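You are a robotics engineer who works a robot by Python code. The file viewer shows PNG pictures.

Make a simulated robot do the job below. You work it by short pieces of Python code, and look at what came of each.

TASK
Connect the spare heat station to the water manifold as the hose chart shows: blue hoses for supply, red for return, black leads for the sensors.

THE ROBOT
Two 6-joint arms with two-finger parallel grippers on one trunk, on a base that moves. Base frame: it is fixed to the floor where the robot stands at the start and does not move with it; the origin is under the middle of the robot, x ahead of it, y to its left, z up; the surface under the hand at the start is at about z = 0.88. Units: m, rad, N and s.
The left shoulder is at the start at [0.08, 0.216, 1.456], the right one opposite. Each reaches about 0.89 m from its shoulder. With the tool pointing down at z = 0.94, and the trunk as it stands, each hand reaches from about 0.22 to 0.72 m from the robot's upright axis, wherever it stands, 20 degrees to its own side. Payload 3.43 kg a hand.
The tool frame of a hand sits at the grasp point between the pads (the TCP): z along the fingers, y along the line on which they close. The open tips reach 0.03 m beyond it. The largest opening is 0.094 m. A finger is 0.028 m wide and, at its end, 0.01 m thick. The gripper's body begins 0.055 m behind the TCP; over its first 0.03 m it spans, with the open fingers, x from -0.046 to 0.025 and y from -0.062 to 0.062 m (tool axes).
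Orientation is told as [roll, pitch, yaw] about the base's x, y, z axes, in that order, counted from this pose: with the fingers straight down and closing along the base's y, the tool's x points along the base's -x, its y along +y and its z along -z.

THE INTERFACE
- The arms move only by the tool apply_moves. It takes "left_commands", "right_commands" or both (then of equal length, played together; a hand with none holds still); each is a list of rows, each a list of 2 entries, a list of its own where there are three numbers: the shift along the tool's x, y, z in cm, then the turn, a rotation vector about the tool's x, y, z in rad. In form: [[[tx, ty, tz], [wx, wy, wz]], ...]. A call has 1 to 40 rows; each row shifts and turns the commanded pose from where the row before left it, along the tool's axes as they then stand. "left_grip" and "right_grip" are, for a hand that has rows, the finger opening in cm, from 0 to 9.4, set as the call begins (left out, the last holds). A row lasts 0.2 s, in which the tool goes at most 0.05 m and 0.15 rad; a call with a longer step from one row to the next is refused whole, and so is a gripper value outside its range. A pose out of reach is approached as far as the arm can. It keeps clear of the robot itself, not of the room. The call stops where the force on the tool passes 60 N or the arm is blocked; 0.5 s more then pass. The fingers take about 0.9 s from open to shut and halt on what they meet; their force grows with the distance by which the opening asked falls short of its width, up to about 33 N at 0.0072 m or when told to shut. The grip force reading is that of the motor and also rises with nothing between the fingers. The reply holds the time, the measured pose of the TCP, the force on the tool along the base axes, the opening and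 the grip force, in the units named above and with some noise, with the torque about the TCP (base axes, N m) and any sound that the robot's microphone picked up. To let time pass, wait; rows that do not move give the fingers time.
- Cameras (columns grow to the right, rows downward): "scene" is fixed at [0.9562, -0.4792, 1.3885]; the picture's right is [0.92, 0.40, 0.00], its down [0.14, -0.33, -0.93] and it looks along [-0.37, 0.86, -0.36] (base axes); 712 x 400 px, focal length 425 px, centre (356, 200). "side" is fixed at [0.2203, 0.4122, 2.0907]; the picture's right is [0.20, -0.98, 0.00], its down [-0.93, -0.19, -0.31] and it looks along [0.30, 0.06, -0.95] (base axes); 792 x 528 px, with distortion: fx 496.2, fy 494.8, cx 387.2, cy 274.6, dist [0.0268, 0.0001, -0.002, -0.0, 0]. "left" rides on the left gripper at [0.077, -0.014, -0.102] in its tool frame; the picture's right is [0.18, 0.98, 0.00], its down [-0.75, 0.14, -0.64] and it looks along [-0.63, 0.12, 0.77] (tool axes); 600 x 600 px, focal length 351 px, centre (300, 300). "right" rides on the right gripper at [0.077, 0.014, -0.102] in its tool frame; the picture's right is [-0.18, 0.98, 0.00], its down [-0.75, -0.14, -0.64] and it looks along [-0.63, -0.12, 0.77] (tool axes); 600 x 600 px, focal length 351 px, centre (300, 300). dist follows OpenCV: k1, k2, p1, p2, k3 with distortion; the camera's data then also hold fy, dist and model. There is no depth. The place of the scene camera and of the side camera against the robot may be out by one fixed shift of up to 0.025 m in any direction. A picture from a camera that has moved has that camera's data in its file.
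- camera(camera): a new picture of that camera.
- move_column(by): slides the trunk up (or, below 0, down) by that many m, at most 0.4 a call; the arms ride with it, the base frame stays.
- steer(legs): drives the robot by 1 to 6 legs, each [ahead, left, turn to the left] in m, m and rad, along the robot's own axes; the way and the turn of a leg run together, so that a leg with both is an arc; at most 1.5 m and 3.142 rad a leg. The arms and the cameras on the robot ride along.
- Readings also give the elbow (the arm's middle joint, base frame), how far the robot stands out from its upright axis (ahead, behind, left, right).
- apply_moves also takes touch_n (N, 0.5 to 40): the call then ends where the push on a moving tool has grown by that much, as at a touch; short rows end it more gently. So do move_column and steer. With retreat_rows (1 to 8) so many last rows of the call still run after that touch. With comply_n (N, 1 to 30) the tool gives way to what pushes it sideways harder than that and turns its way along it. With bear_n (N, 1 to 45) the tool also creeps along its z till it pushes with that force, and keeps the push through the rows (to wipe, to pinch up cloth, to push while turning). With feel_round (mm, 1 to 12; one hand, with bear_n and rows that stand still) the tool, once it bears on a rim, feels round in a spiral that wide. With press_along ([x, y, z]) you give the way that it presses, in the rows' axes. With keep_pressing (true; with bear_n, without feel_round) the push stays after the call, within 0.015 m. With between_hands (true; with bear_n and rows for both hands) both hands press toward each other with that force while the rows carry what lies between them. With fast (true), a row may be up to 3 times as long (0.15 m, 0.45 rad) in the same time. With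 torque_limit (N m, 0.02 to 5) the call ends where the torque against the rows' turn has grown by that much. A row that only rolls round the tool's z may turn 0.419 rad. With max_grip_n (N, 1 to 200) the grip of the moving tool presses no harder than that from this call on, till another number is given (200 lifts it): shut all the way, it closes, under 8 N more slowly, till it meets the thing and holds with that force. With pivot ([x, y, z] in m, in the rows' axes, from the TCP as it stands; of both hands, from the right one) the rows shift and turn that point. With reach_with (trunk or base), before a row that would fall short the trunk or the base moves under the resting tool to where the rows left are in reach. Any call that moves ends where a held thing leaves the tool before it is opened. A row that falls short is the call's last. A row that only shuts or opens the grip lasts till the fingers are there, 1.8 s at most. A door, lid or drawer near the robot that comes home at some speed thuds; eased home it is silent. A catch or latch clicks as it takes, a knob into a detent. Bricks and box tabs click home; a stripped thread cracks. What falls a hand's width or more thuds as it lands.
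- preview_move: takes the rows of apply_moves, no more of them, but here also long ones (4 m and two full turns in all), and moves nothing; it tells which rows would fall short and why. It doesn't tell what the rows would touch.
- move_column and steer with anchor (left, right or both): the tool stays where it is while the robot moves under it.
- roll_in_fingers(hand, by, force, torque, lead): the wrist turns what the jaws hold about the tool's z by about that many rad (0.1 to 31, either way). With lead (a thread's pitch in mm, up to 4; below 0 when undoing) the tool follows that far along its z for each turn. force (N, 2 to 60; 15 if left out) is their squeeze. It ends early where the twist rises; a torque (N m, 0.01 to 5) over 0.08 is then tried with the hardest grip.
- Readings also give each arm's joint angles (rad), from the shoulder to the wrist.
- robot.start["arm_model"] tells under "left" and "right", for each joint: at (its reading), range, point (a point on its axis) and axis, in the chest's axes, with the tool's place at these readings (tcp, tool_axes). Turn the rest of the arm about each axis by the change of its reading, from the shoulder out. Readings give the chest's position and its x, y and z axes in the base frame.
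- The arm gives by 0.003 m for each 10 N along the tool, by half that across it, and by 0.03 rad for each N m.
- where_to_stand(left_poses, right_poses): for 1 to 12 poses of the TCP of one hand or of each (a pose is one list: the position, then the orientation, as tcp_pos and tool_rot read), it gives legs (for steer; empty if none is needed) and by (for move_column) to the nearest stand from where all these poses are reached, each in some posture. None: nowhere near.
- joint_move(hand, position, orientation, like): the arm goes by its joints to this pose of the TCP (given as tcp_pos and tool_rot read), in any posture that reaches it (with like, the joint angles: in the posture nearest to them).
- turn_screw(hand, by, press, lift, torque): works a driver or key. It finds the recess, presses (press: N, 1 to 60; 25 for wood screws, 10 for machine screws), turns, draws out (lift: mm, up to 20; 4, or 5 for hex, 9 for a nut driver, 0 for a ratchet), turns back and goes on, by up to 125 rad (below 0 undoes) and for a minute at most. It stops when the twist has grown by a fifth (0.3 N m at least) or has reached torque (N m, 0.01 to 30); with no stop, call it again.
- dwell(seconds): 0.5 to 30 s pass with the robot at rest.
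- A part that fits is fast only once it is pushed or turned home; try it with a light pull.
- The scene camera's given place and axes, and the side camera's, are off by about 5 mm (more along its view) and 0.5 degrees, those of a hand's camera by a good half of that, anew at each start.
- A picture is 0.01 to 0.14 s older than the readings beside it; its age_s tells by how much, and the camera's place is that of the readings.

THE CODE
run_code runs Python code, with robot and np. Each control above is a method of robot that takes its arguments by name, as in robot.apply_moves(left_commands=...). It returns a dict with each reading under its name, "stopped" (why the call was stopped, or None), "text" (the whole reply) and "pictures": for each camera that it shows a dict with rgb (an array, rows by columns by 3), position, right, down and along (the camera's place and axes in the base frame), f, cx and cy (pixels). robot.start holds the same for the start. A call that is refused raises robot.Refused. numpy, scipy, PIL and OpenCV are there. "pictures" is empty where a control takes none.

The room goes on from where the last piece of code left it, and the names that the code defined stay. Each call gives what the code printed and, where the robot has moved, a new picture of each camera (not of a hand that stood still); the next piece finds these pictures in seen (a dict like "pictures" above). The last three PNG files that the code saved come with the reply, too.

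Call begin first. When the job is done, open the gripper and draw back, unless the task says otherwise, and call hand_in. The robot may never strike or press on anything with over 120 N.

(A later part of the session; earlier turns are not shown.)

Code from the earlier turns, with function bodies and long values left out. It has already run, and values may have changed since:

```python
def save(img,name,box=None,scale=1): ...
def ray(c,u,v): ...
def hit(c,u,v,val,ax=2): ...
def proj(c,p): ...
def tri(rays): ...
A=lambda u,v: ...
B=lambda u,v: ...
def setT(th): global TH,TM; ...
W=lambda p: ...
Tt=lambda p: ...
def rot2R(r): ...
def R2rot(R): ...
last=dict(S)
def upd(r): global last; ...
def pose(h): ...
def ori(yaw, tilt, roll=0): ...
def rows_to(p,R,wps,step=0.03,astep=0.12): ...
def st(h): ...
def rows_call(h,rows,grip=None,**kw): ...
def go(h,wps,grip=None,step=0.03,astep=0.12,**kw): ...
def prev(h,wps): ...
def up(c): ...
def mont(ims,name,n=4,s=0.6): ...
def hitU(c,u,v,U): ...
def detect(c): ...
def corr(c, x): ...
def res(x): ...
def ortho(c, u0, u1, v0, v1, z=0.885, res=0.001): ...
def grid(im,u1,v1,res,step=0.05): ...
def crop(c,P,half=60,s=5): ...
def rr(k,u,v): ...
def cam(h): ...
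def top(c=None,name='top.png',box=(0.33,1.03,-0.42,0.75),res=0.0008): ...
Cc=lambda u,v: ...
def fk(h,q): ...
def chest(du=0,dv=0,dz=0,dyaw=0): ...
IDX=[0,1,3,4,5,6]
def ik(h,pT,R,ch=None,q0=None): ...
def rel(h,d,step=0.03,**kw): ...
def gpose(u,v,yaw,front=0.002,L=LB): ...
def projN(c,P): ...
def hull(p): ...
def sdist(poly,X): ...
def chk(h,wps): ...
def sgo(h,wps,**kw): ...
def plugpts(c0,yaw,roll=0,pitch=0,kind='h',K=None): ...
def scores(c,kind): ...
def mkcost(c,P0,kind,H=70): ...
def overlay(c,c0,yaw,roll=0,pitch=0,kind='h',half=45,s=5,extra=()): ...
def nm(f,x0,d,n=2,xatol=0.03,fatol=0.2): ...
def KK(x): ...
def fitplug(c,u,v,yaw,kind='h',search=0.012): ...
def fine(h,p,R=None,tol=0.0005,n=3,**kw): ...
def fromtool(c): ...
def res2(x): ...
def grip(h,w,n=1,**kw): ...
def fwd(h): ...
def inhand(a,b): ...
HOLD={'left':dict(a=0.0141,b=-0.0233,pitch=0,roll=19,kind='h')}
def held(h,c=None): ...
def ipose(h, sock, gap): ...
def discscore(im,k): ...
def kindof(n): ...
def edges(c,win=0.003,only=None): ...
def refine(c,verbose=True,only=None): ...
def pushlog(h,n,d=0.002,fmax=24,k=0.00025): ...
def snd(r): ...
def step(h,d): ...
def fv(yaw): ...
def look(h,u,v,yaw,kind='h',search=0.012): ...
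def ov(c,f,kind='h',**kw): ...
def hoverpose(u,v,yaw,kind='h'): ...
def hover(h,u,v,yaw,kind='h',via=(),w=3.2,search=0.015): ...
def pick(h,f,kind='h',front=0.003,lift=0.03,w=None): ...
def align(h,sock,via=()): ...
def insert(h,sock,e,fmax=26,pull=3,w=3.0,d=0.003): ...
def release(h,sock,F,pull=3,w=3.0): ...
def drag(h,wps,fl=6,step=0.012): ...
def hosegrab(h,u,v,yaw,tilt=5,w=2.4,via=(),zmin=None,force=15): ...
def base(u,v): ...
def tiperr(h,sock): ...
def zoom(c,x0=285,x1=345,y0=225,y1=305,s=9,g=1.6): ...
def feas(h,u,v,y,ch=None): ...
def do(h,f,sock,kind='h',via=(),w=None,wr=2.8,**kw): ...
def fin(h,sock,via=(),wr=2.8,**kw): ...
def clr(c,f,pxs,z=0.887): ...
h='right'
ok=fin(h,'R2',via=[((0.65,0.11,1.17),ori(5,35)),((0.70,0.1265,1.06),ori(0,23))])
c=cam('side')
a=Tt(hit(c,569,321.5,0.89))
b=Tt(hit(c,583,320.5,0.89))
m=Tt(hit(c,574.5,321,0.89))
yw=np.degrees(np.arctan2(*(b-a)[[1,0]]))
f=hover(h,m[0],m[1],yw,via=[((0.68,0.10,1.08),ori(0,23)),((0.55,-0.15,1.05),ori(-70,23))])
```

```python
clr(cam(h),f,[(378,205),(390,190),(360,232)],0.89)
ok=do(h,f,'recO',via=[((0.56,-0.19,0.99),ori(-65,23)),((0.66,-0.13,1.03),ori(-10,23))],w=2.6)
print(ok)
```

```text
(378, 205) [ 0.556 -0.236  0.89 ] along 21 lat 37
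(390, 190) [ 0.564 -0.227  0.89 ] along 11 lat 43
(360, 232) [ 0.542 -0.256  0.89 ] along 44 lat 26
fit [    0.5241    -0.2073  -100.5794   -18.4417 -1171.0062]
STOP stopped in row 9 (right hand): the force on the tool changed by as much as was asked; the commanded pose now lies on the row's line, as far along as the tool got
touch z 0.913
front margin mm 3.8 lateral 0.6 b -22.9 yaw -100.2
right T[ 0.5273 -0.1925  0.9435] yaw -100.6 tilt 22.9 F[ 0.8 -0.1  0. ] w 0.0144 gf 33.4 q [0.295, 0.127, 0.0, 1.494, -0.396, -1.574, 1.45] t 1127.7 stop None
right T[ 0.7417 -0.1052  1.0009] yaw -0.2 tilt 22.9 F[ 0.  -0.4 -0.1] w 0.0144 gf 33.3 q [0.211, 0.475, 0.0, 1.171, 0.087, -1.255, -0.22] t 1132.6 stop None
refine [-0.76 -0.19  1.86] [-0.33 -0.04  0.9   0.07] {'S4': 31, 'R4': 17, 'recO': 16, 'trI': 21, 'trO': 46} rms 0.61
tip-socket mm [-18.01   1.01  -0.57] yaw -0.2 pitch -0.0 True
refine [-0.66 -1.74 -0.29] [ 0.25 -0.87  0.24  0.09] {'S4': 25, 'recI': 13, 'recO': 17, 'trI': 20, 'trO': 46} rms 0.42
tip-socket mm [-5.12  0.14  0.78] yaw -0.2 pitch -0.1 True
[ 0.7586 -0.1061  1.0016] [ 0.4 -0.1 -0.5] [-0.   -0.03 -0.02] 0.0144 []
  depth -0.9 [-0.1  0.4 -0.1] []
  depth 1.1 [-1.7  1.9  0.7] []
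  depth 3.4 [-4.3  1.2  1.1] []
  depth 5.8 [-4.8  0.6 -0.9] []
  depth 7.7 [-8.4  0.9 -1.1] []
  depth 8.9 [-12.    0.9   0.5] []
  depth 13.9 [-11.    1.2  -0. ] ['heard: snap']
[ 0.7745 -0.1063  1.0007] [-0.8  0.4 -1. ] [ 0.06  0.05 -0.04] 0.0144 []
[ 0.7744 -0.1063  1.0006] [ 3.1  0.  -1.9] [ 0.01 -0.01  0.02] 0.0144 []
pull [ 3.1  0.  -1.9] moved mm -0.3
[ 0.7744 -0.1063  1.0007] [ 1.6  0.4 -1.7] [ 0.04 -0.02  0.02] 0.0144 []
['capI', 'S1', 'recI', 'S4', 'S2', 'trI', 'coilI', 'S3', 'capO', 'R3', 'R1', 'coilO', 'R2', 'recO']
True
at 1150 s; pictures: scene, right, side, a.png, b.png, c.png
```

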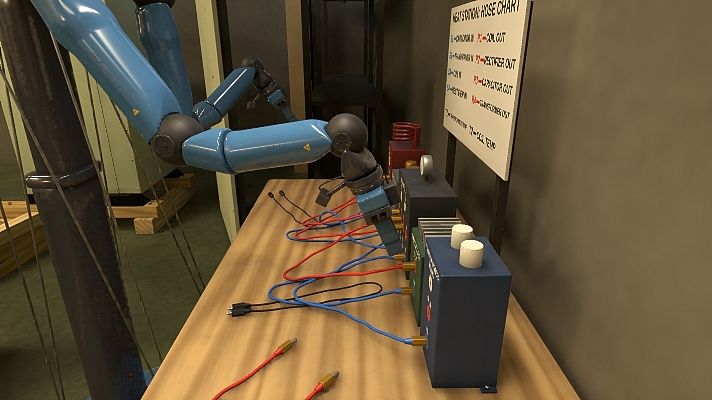

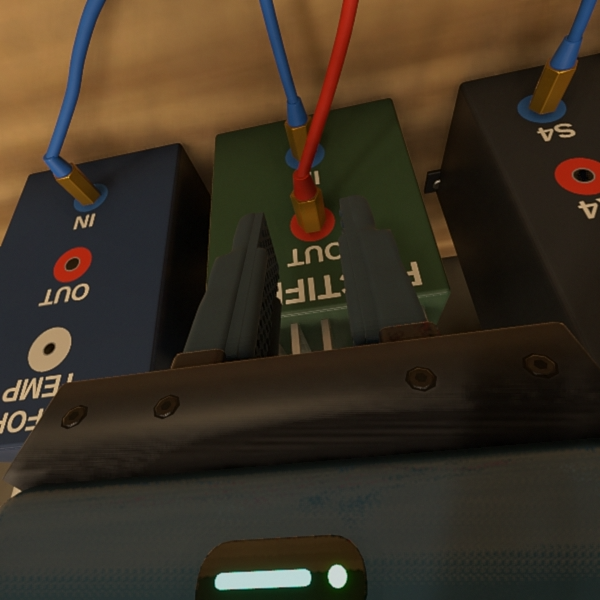

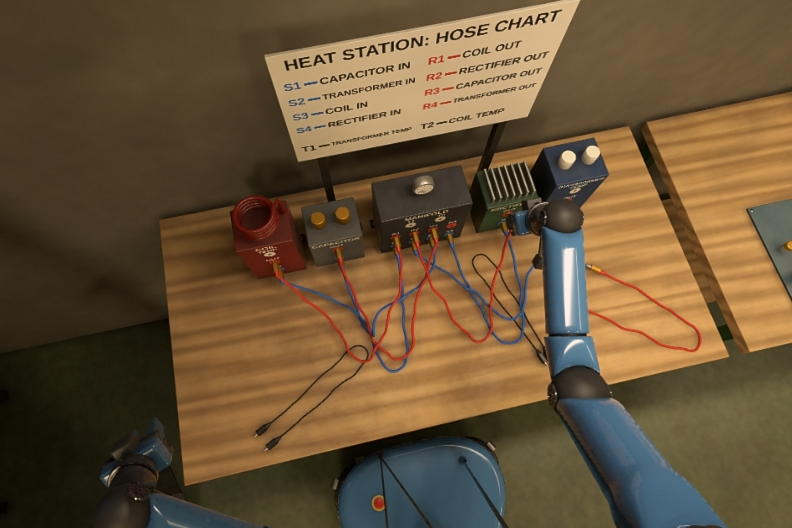

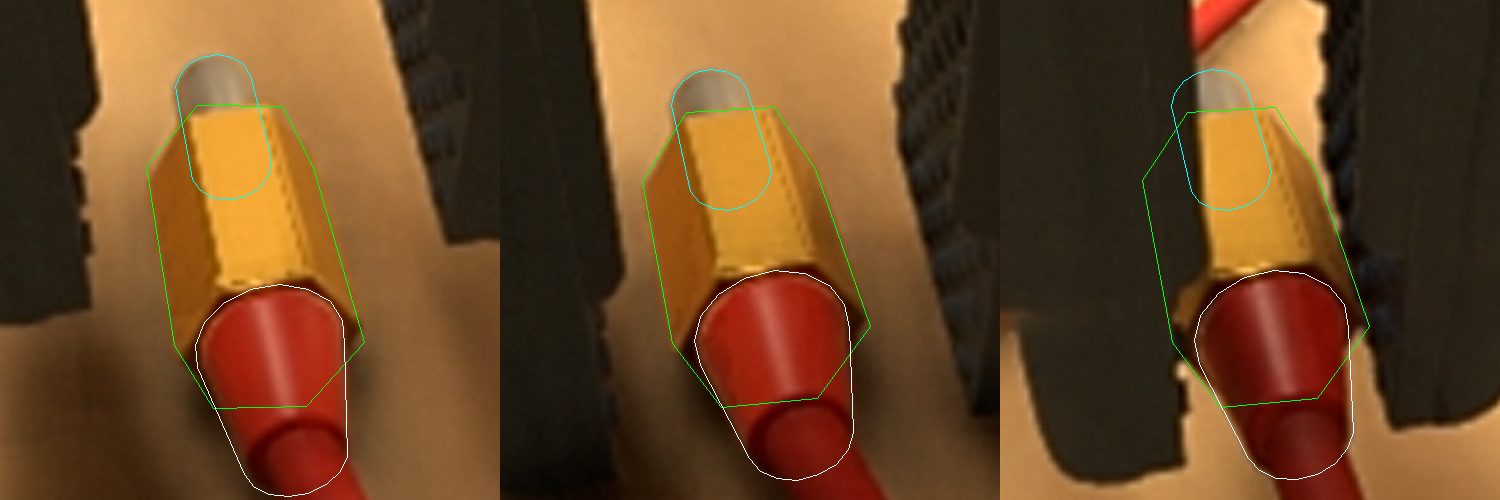

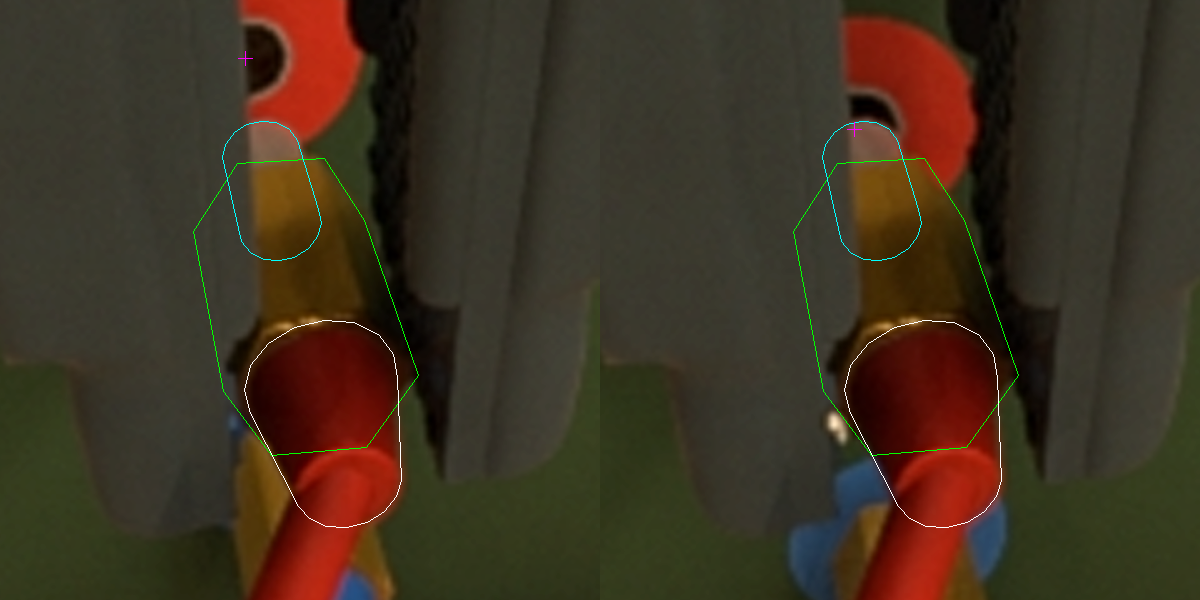

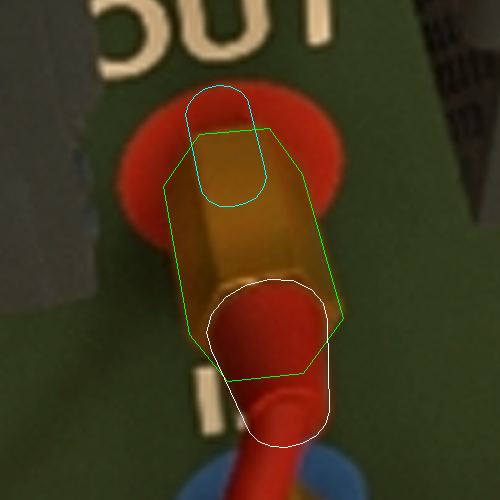

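```python
sgo(h,[((0.62,-0.12,1.10),ori(10,23))])
upd(robot.move_column(by=-0.04)); base(0.08,0.10)
print(feas(h,0.564,-0.226,50)); print(feas(h,0.638,-0.311,48))
for s in('R4','trO'):
    p,R=ipose('right',s,-0.016); q,e,m=ik('right',p,R); print('   ',s,round(e*1e3),round(m,2),q[IDX].round(2))
f=hover(h,0.564,-0.226,50)
```

```text
base [0.0852 0.104  0.    ] 0.425 None []
[(0, np.float64(0.43), [0.5, 0.08, 1.58, 0.39, -1.57, -1.35]), (0, np.float64(0.26), [0.56, 0.07, 1.75, 0.4, -1.75, -1.34])]
[(0, np.float64(0.52), [0.58, 0.39, 1.15, 0.4, -1.48, -1.43]), (0, np.float64(0.35), [0.63, 0.37, 1.34, 0.4, -1.66, -1.42])]
    R4 0 0.71 [-0.27  0.59  1.1  -0.11 -1.3   0.28]
    trO 0 0.7 [ 0.27  0.59  1.11  0.1  -1.31 -0.27]
right T[ 0.5389 -0.2533  0.9638] yaw 49.8 tilt 23.0 F[ 0.1  0.2 -0.9] w 0.0317 gf 0.1 q [0.565, 0.072, 0.0, 1.754, 0.405, -1.749, -1.342] t 1156.3 stop None
fit [    0.5634    -0.2263    51.3261   -21.0959 -1101.7669]
at 1157 s; pictures: scene, right, left, side, a.png
```

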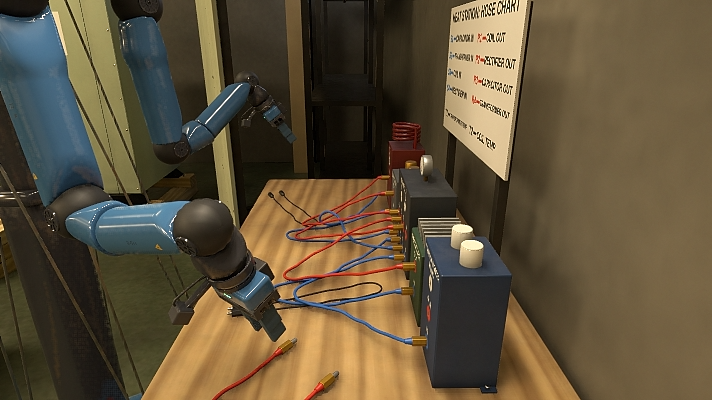

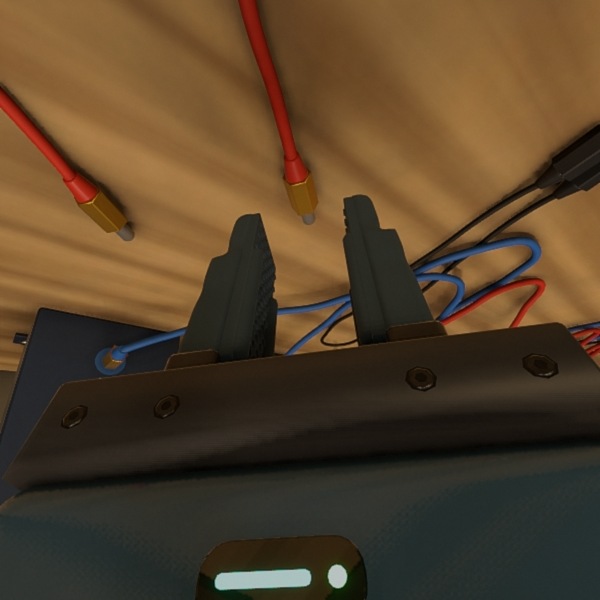

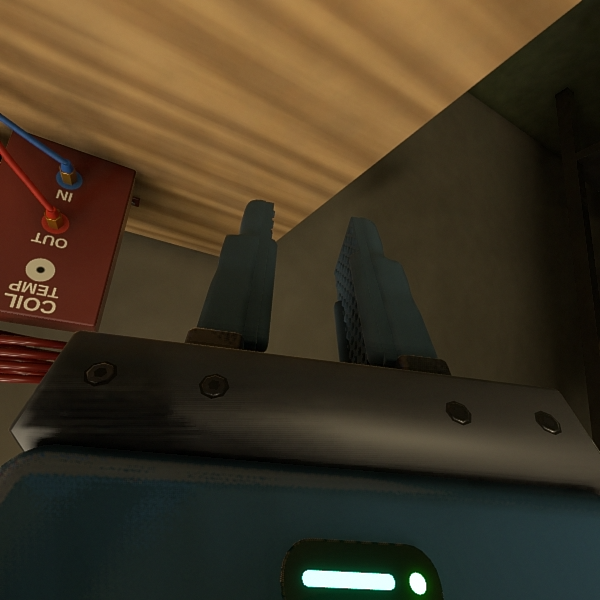

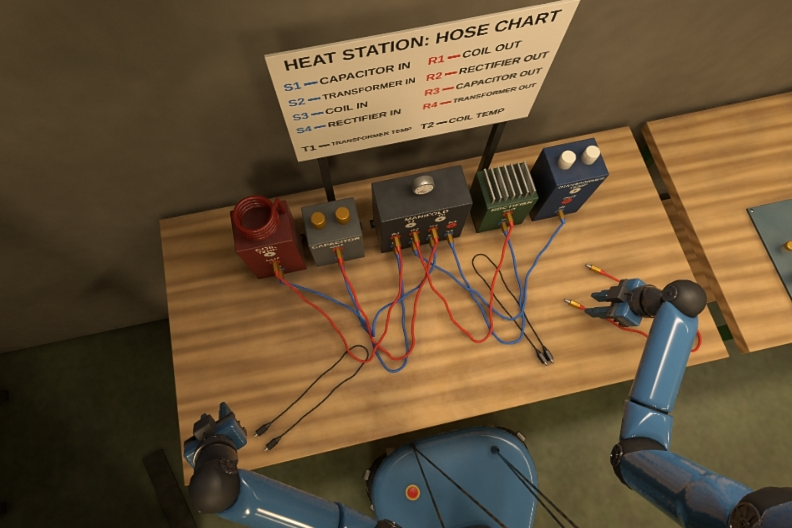

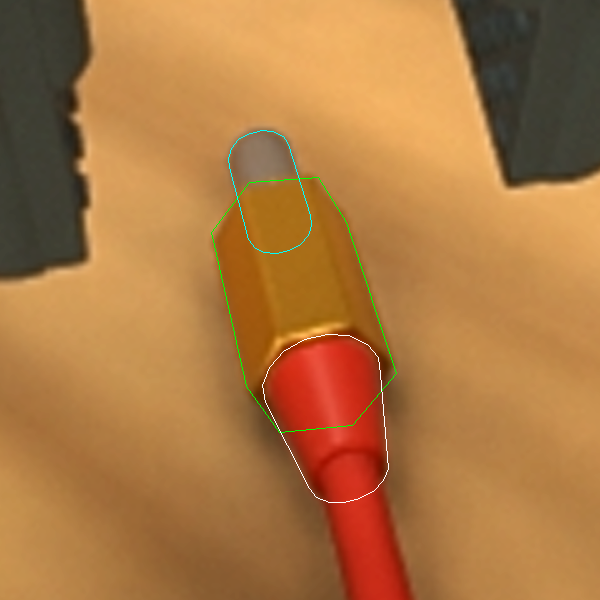

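```python
ok=pick(h,f,'h',w=2.8)
print(ok,last['right_width'])
if ok and 0.010<last['right_width']<0.0165:
    HOLD[h]['a']+=0.0010; HOLD[h]['b']-=0.0006
    sgo(h,[((0.53,-0.24,1.03),ori(35,25)),((0.54,-0.16,1.15),ori(15,38))],step=0.012,astep=0.08)
    upd(robot.dwell(seconds=1))
    top(box=(0.33,0.9,-0.55,0.35))
```

```text
fit [    0.5639    -0.2279    51.217    -21.8995 -1553.0864]
STOP stopped in row 9 (right hand): the force on the tool changed by as much as was asked; the commanded pose now lies on the row's line, as far along as the tool got
touch z 0.9128
front margin mm 2.3 lateral -0.1 b -22.9 yaw 51.4
right T[ 0.5546 -0.2398  0.9438] yaw 51.2 tilt 22.9 F[-0.3  0.6 -0.2] w 0.0145 gf 33.1 q [0.513, 0.093, 0.0, 1.663, 0.398, -1.677, -1.344] t 1164.2 stop None
True 0.0145
at 1170 s; pictures: scene, right, side, a.png, top.png
```

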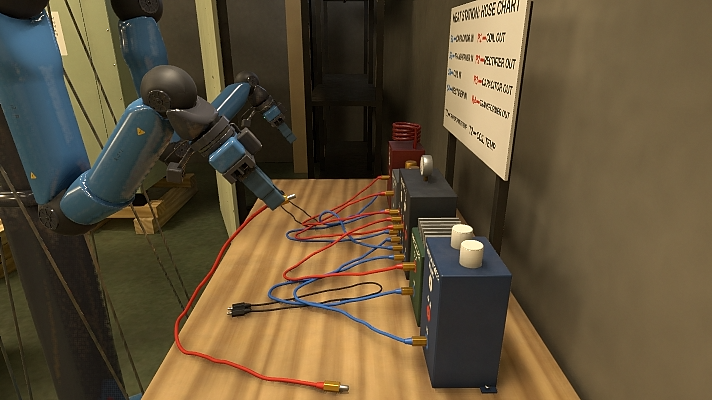

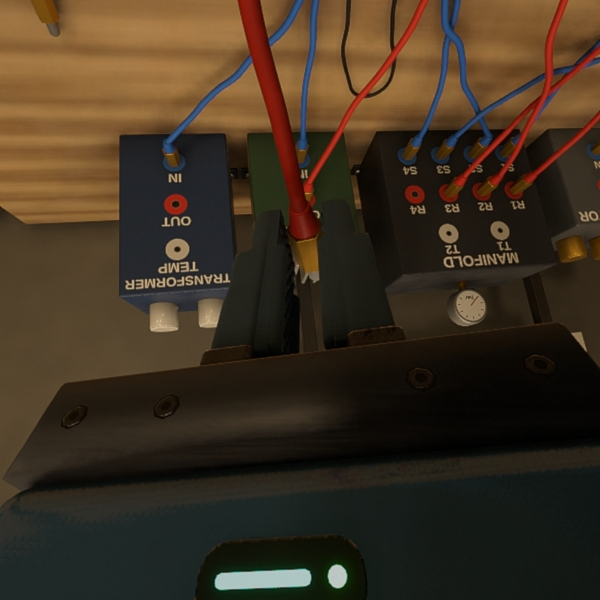

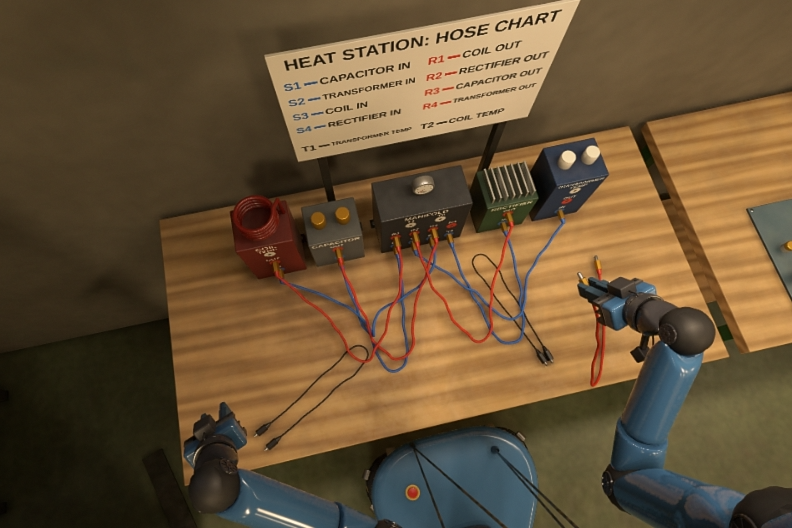

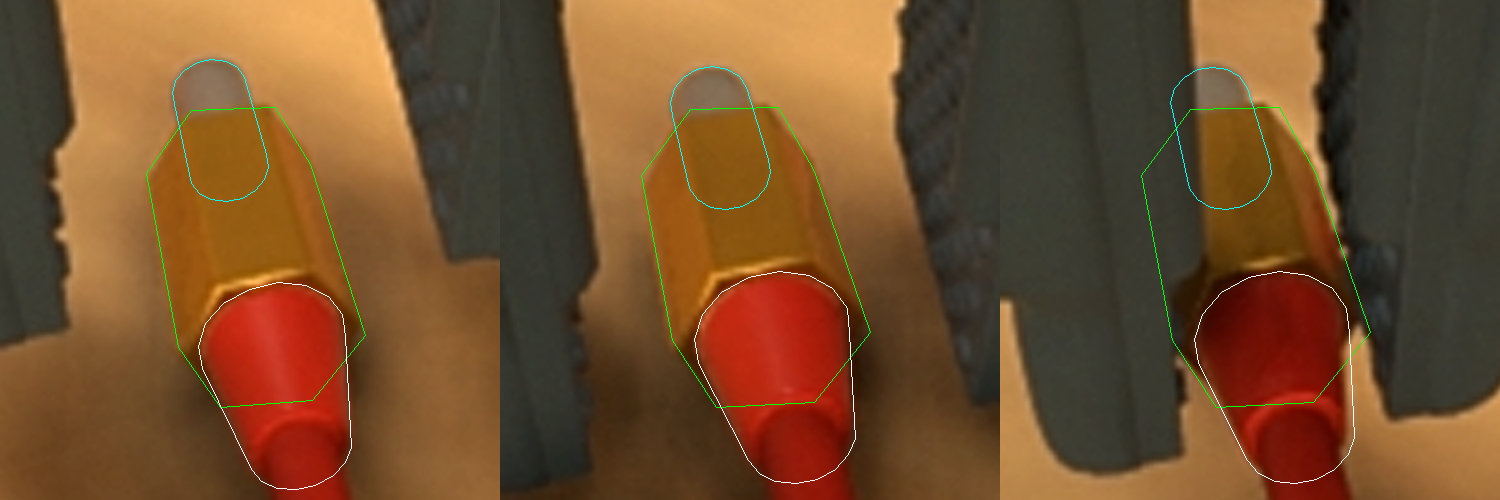

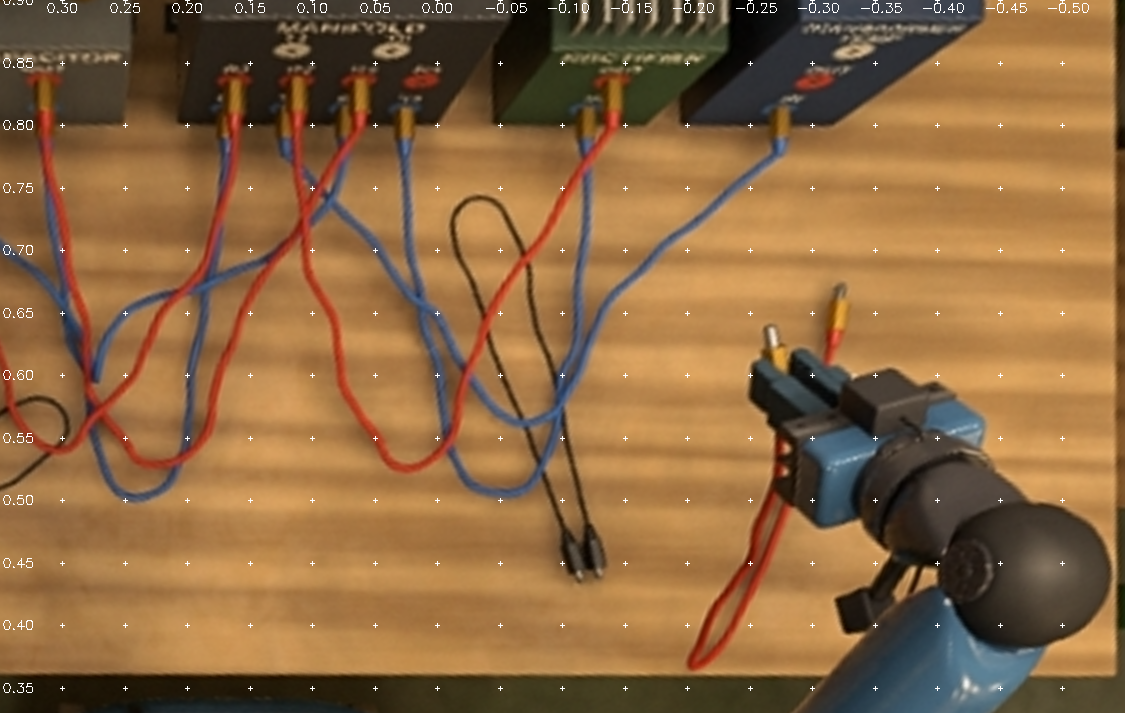

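```python
sgo(h,[((0.64,-0.12,1.22),ori(10,42)),((0.68,0.0,1.19),ori(5,38))],step=0.012,astep=0.08)
ok=fin(h,'R4',via=[((0.70,0.034,1.07),ori(0,23))])
print(ok)
top(box=(0.33,0.9,-0.55,0.35))
```

```text
right T[0.7426 0.0336 0.9999] yaw 0.2 tilt 23.2 F[-0.2 -0.1 -0.3] w 0.0145 gf 32.8 q [-0.284, 0.482, 0.0, 1.283, -0.117, -1.377, 0.286] t 1178.6 stop None
refine [-0.67 -0.36 -0.42] [ 0.39 -0.59  0.99  0.09] {'S1': 12, 'R1': 18, 'S2': 15, 'R2': 29, 'S3': 26, 'R3': 32, 'R4': 19, 'recI': 26, 'recO': 27} rms 0.4
tip-socket mm [-18.57   0.02  -0.37] yaw 0.1 pitch 0.2 True
refine [-0.83  0.31  1.78] [-1.09 -1.14  0.69  0.06] {'S1': 8, 'S2': 10, 'R2': 29, 'S3': 26, 'R3': 32, 'S4': 9, 'R4': 15, 'T1': 6, 'recI': 26, 'recO': 28} rms 0.5
tip-socket mm [-4.58 -0.11  0.1 ] yaw 0.2 pitch 0.2 True
[0.7596 0.0348 1.    ] [ 0.  -0.3 -0.6] [-0.03  0.   -0.01] 0.0145 []
  depth -1.1 [-0.9  1.3  0.5] []
  depth 0.9 [-4.6  0.5  1.3] []
  depth 4.8 [-3.4  0.7 -0.2] []
  depth 5.0 [-7.7  0.2  1.3] []
  depth 6.8 [-10.3   0.5   0.5] []
  depth 7.9 [-13.6   0.6   0. ] []
  depth 10.8 [-11.3   0.5  -0.9] ['heard: snap']
[0.7731 0.0346 1.001 ] [-1.7  0.  -1.2] [-0.    0.09  0.  ] 0.0145 []
[0.773  0.0347 1.001 ] [ 2.8  0.  -2.1] [ 0.02 -0.03  0.  ] 0.0145 []
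[0.7739 0.0351 1.0011] [ 6.3 -0.2 -2.6] [ 0.   -0.04  0.  ] 0.0145 []
pull [ 6.3 -0.2 -2.6] moved mm 0.4
[0.774  0.0351 1.0013] [-0.2 -0.3  0.6] [-0.   -0.03 -0.01] 0.0145 []
['capI', 'S1', 'recI', 'S4', 'S2', 'trI', 'coilI', 'S3', 'capO', 'R3', 'R1', 'coilO', 'R2', 'recO', 'R4']
True
at 1197 s; pictures: scene, right, side, b.png, c.png, top.png
```

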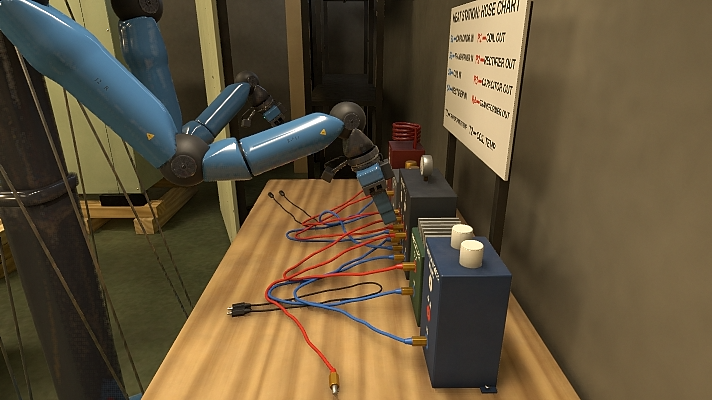

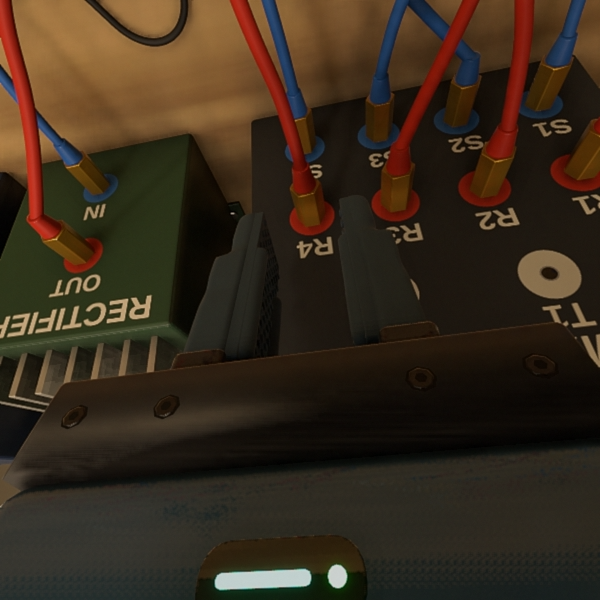

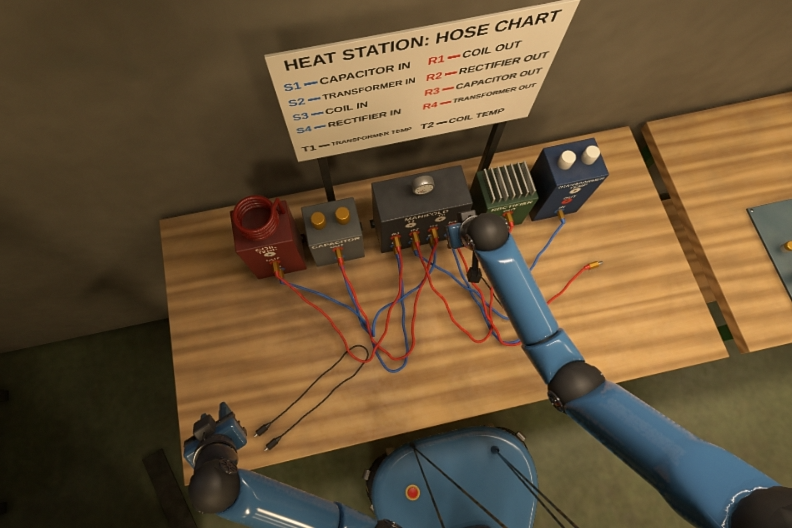

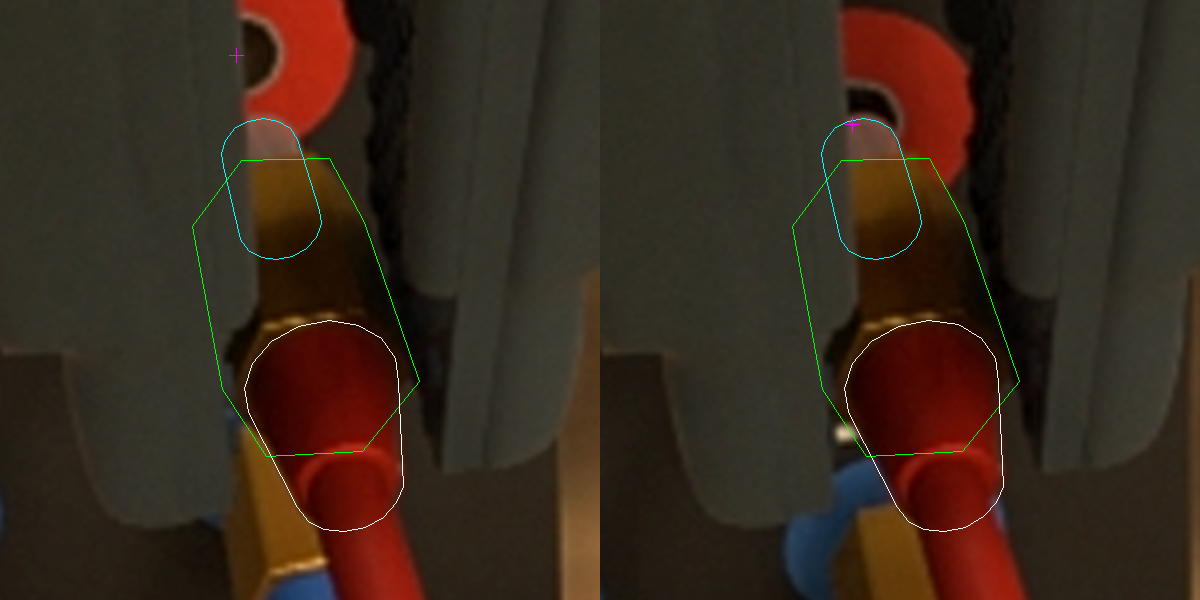

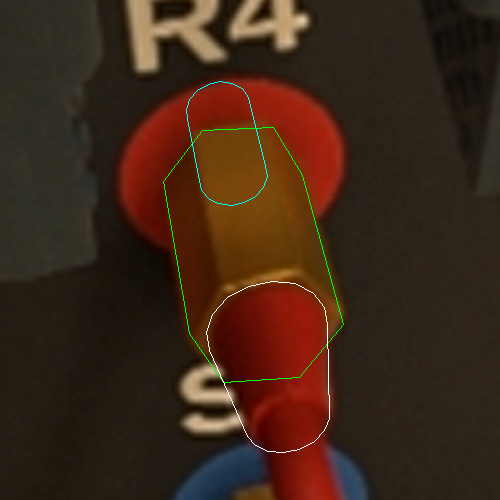

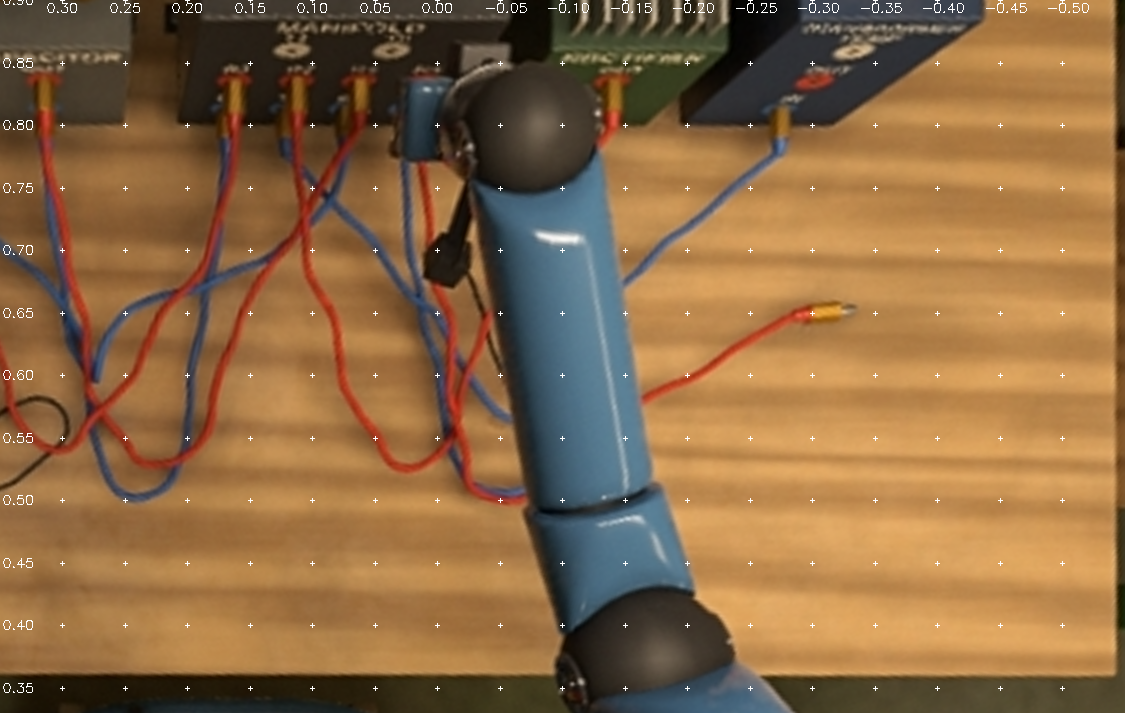

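```python
f=hover(h,0.652,-0.308,-85,via=[((0.68,0.0,1.08),ori(0,23)),((0.63,-0.22,1.05),ori(-65,23))])
```

```text
SHORT 0.00432407211692813 time_s: 1200.9
left_tcp_pos: [0.1795, 0.7413, 1.0906]
left_tool_rot: [0.001, -0.607, 0.766]
left_force: [-0.1, -0.2, 0.1]
left_moment: [-0.02, 0.02, 0.01]
left_width: 0.0293
left_gripper_force: 0.1
left_joint angles: [0.899, -0.016, 0.0, 2.201, 0.309, -1.649, -0.45]
left_elbow: [0.0252, 0.3879, 1.1043]
right_tcp_pos: [0.6976, 0.0198, 0.9636]
right_tool_rot: [-0.004, -0.4, -1.063]
right_force: [-0.
right T[ 0.6449 -0.2668  0.9636] yaw -85.1 tilt 22.9 F[-0.1  0.1  0.4] w 0.0316 gf 0.0 q [0.161, 0.351, 0.0, 1.372, -0.391, -1.623, 1.29] t 1200.9 stop None
fit [   0.6521   -0.3045  -84.8365   11.5283 -911.3214]
at 1201 s; pictures: scene, right, side, a.png
```

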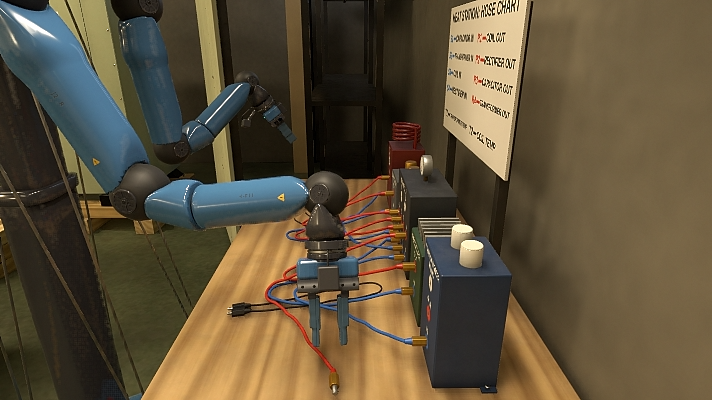

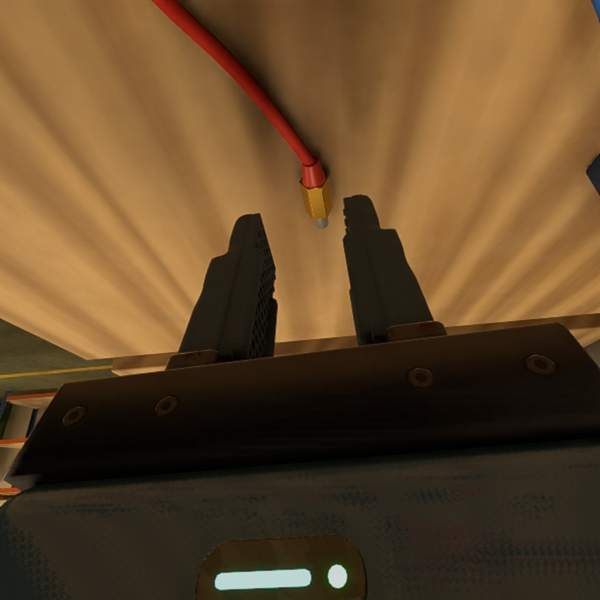

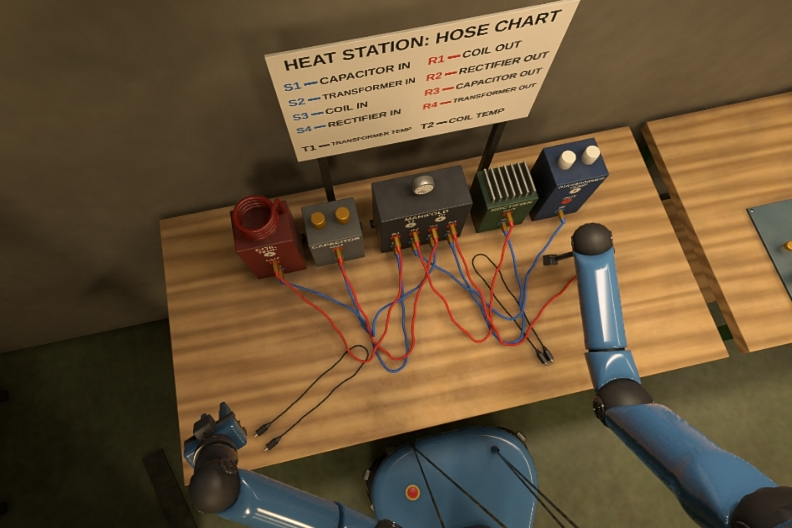

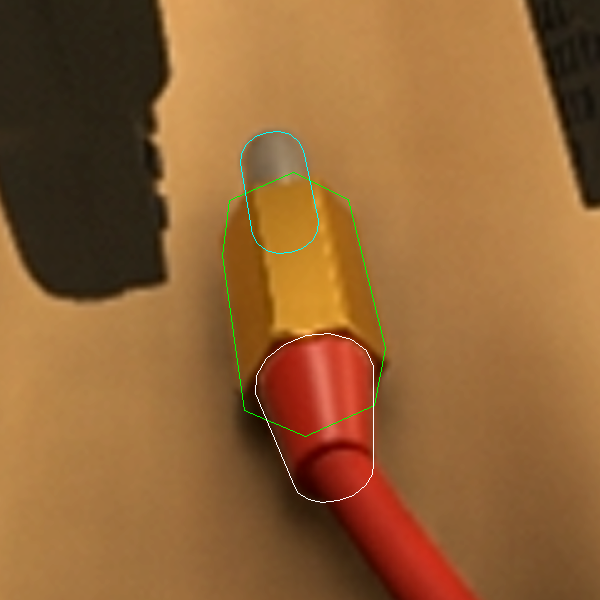

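```python
ok=do(h,f,'trO',via=[((0.66,-0.28,0.99),ori(-50,23)),((0.69,-0.265,1.02),ori(-5,23))],w=2.8)
print(ok)
```

```text
fit [    0.6527    -0.3057   -84.8364   -21.9394 -1454.3002]
STOP stopped in row 8 (right hand): the force on the tool changed by as much as was asked; the commanded pose now lies on the row's line, as far along as the tool got
touch z 0.9123
front margin mm 1.6 lateral -0.9 b -22.9 yaw -85.8
right T[ 0.6534 -0.291   0.9429] yaw -84.7 tilt 22.8 F[0.  0.  0.3] w 0.0144 gf 32.6 q [0.206, 0.384, 0.0, 1.26, -0.382, -1.525, 1.272] t 1208.6 stop None
right T[ 0.7448 -0.2586  1.0014] yaw -0.1 tilt 23.1 F[ 0.3 -0.7 -0.2] w 0.0144 gf 33.2 q [0.288, 0.48, 0.0, 1.292, 0.108, -1.384, -0.279] t 1213.2 stop None
refine [-0.83 -0.97  0.99] [-0.16 -0.08  0.4  -0.  ] {'recI': 23, 'trO': 17} rms 0.49
tip-socket mm [-19.61  -1.02   1.57] yaw -0.1 pitch 0.1 True
refine [-1.12 -0.27  0.64] [0.22 0.16 0.56 0.07] {'recI': 20, 'trI': 9, 'trO': 17} rms 0.72
tip-socket mm [-5.66 -0.35  0.07] yaw -0.1 pitch 0.1 True
[ 0.7594 -0.2575  1.0003] [ 0.5  0.  -0.2] [-0.01  0.    0.02] 0.0144 []
  depth 0.1 [-1.  -0.1  1.1] []
  depth 1.0 [-2.8  1.   2.3] []
  depth 1.7 [-5.4  1.2  0.2] []
  depth 5.6 [-5.6  0.6  0.8] []
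  depth 7.2 [-8.8  0.2  1.5] []
  depth 7.7 [-13.9   0.4   2.6] []
  depth 12.3 [-10.5  -0.1   0.4] ['heard: snap']
[ 0.7753 -0.2564  1.0005] [-0.7 -0.4 -1.1] [-0.05  0.06  0.01] 0.0144 []
[ 0.7751 -0.2565  1.0004] [ 2.8 -0.1 -1.7] [ 0.01 -0.    0.01] 0.0144 []
[ 0.7751 -0.2564  1.0004] [ 6.5 -0.  -4. ] [-0.01 -0.05  0.04] 0.0144 []
pull [ 6.5 -0.  -4. ] moved mm -0.5
[ 0.7751 -0.2565  1.0005] [ 1.7  0.1 -1.1] [ 0.02 -0.03 -0.01] 0.0144 []
['capI', 'S1', 'recI', 'S4', 'S2', 'trI', 'coilI', 'S3', 'capO', 'R3', 'R1', 'coilO', 'R2', 'recO', 'R4', 'trO']
True
at 1231 s; pictures: scene, right, side, a.png, b.png, c.png
```

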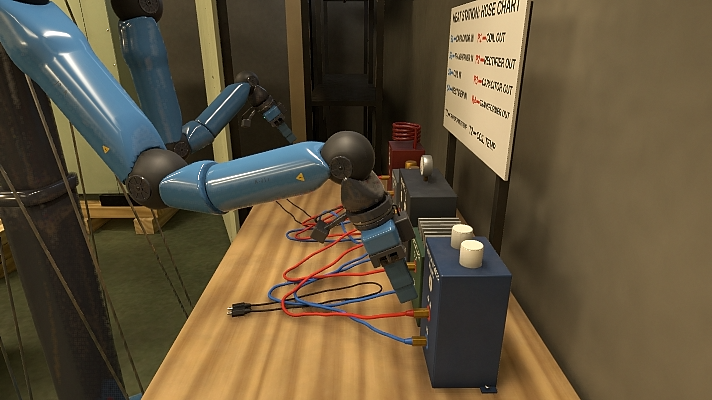

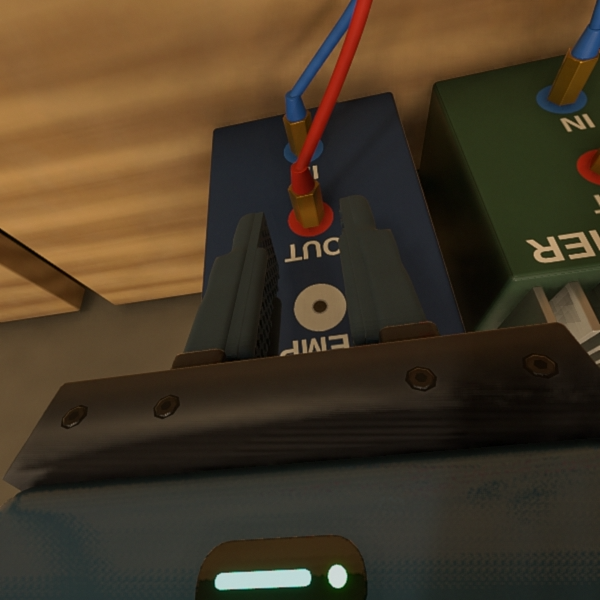

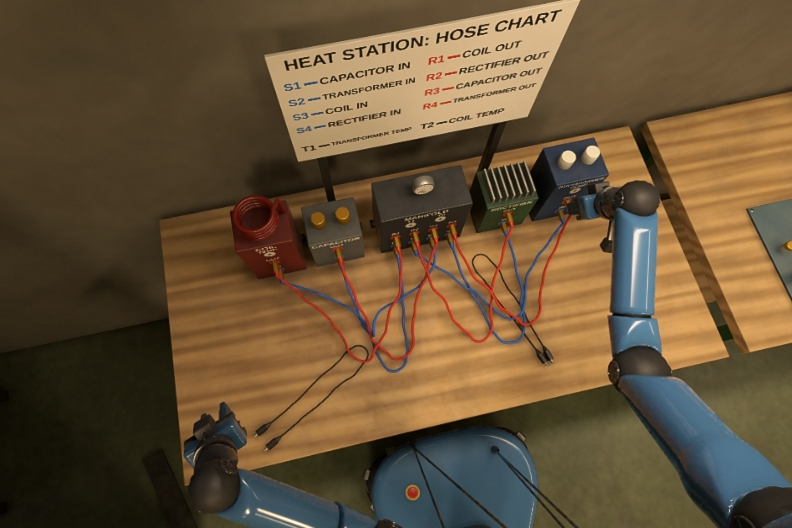

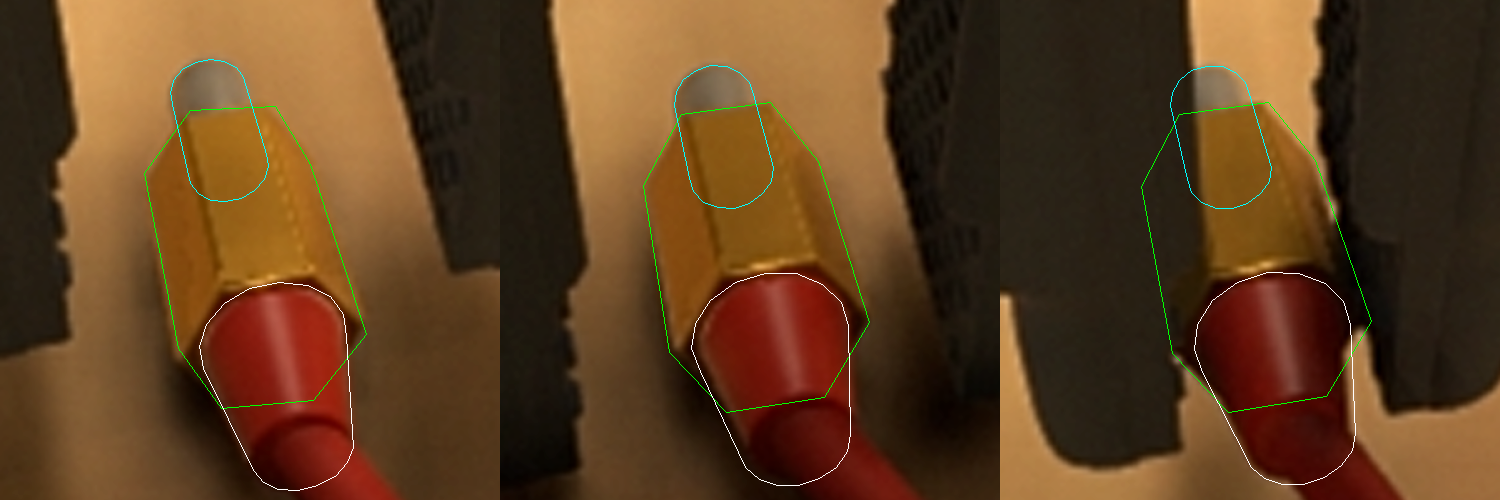

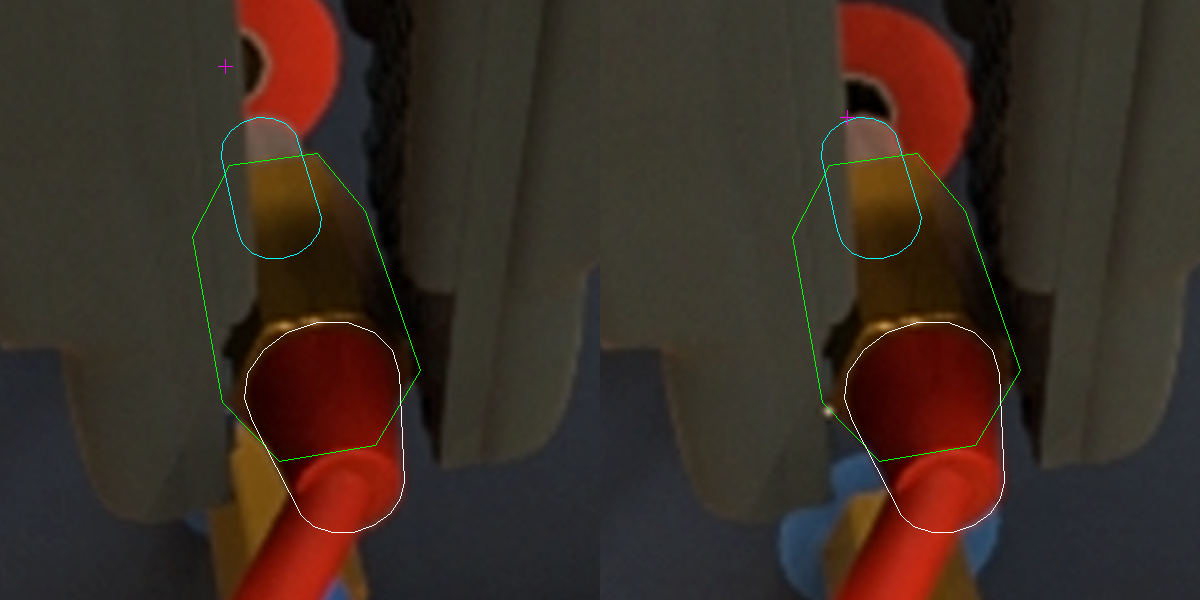

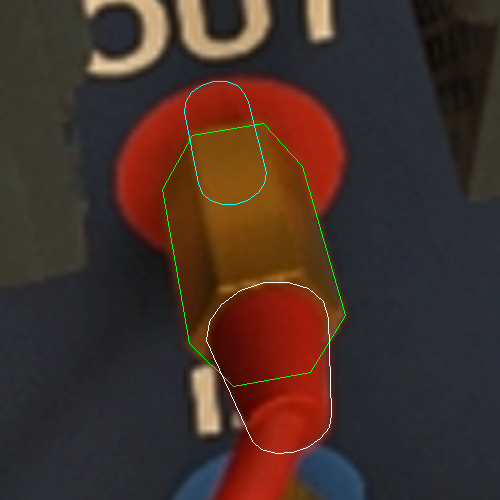

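```python
sgo('right',[((0.62,-0.30,1.10),ori(0,25)),((0.52,-0.42,1.10),ori(-15,25))])
for dv in(0,0.1,0.2):
  for dz in (0,0.04):
    ch=chest(0,dv,dz); print(dv,dz,feas('left',0.44,0.57,120,ch),feas('left',0.405,0.553,120,ch),feas('left',0.42,0.56,30,ch)[1])
top()
```

```text
0 0 [(0, np.float64(0.33), [0.48, 0.03, 1.64, -0.4, -1.67, 1.57]), (0, np.float64(0.16), [0.41, 0.04, 1.78, -0.42, -1.84, 1.57])] [(0, np.float64(0.33), [0.49, -0.08, 1.76, -0.4, -1.68, 1.56]), (0, np.float64(0.15), [0.41, -0.06, 1.9, -0.42, -1.86, 1.57])] (0, np.float64(0.44), [0.86, -0.32, 2.12, 0.13, -1.43, -0.34])
0 0.04 [(0, np.float64(0.45), [0.48, 0.04, 1.5, -0.4, -1.56, 1.62]), (0, np.float64(0.28), [0.41, 0.03, 1.66, -0.4, -1.73, 1.62])] [(0, np.float64(0.44), [0.49, -0.07, 1.62, -0.4, -1.57, 1.61]), (0, np.float64(0.27), [0.41, -0.07, 1.78, -0.4, -1.74, 1.62])] (0, np.float64(0.56), [0.86, -0.32, 2.0, 0.14, -1.3, -0.36])
0.1 0 [(0, np.float64(0.22), [0.21, -0.07, 1.74, -0.39, -1.79, 1.81]), (0, np.float64(0.05), [0.14, -0.03, 1.87, -0.4, -1.96, 1.82])] [(0, np.float64(0.21), [0.18, -0.17, 1.85, -0.39, -1.8, 1.84]), (0, np.float64(0.03), [0.1, -0.13, 1.97, -0.4, -1.97, 1.85])] (0, np.float64(0.32), [0.49, -0.51, 2.25, -0.01, -1.34, 0.03])
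0.1 0.04 [(0, np.float64(0.34), [0.21, -0.06, 1.61, -0.38, -1.67, 1.86]), (0, np.float64(0.16), [0.14, -0.04, 1.75, -0.39, -1.84, 1.87])] [(0, np.float64(0.33), [0.18, -0.16, 1.71, -0.38, -1.68, 1.89]), (0, np.float64(0.15), [0.1, -0.14, 1.85, -0.38, -1.86, 1.91])] (0, np.float64(0.44), [0.49, -0.51, 2.12, -0.01, -1.22, 0.03])
0.2 0 [(0, np.float64(0.11), [-0.09, -0.09, 1.76, -0.34, -1.9, 2.1]), (11, np.float64(0.0), [-0.15, -0.06, 1.88, -0.35, -2.01, 2.11])] [(0, np.float64(0.09), [-0.16, -0.18, 1.85, -0.33, -1.92, 2.17]), (15, np.float64(0.0), [-0.22, -0.16, 1.97, -0.33, -2.01, 2.19])] (0, np.float64(0.28), [-0.11, -0.57, 2.28, -0.24, -1.39, 0.64])
0.2 0.04 [(0, np.float64(0.23), [-0.09, -0.08, 1.63, -0.33, -1.78, 2.15]), (0, np.float64(0.06), [-0.15, -0.04, 1.75, -0.33, -1.95, 2.16])] [(0, np.float64(0.21), [-0.16, -0.17, 1.72, -0.32, -1.8, 2.21]), (0, np.float64(0.04), [-0.23, -0.13, 1.84, -0.32, -1.97, 2.23])] (0, np.float64(0.41), [-0.11, -0.57, 2.15, -0.24, -1.27, 0.67])
at 1234 s; pictures: scene, right, side, top.png
```

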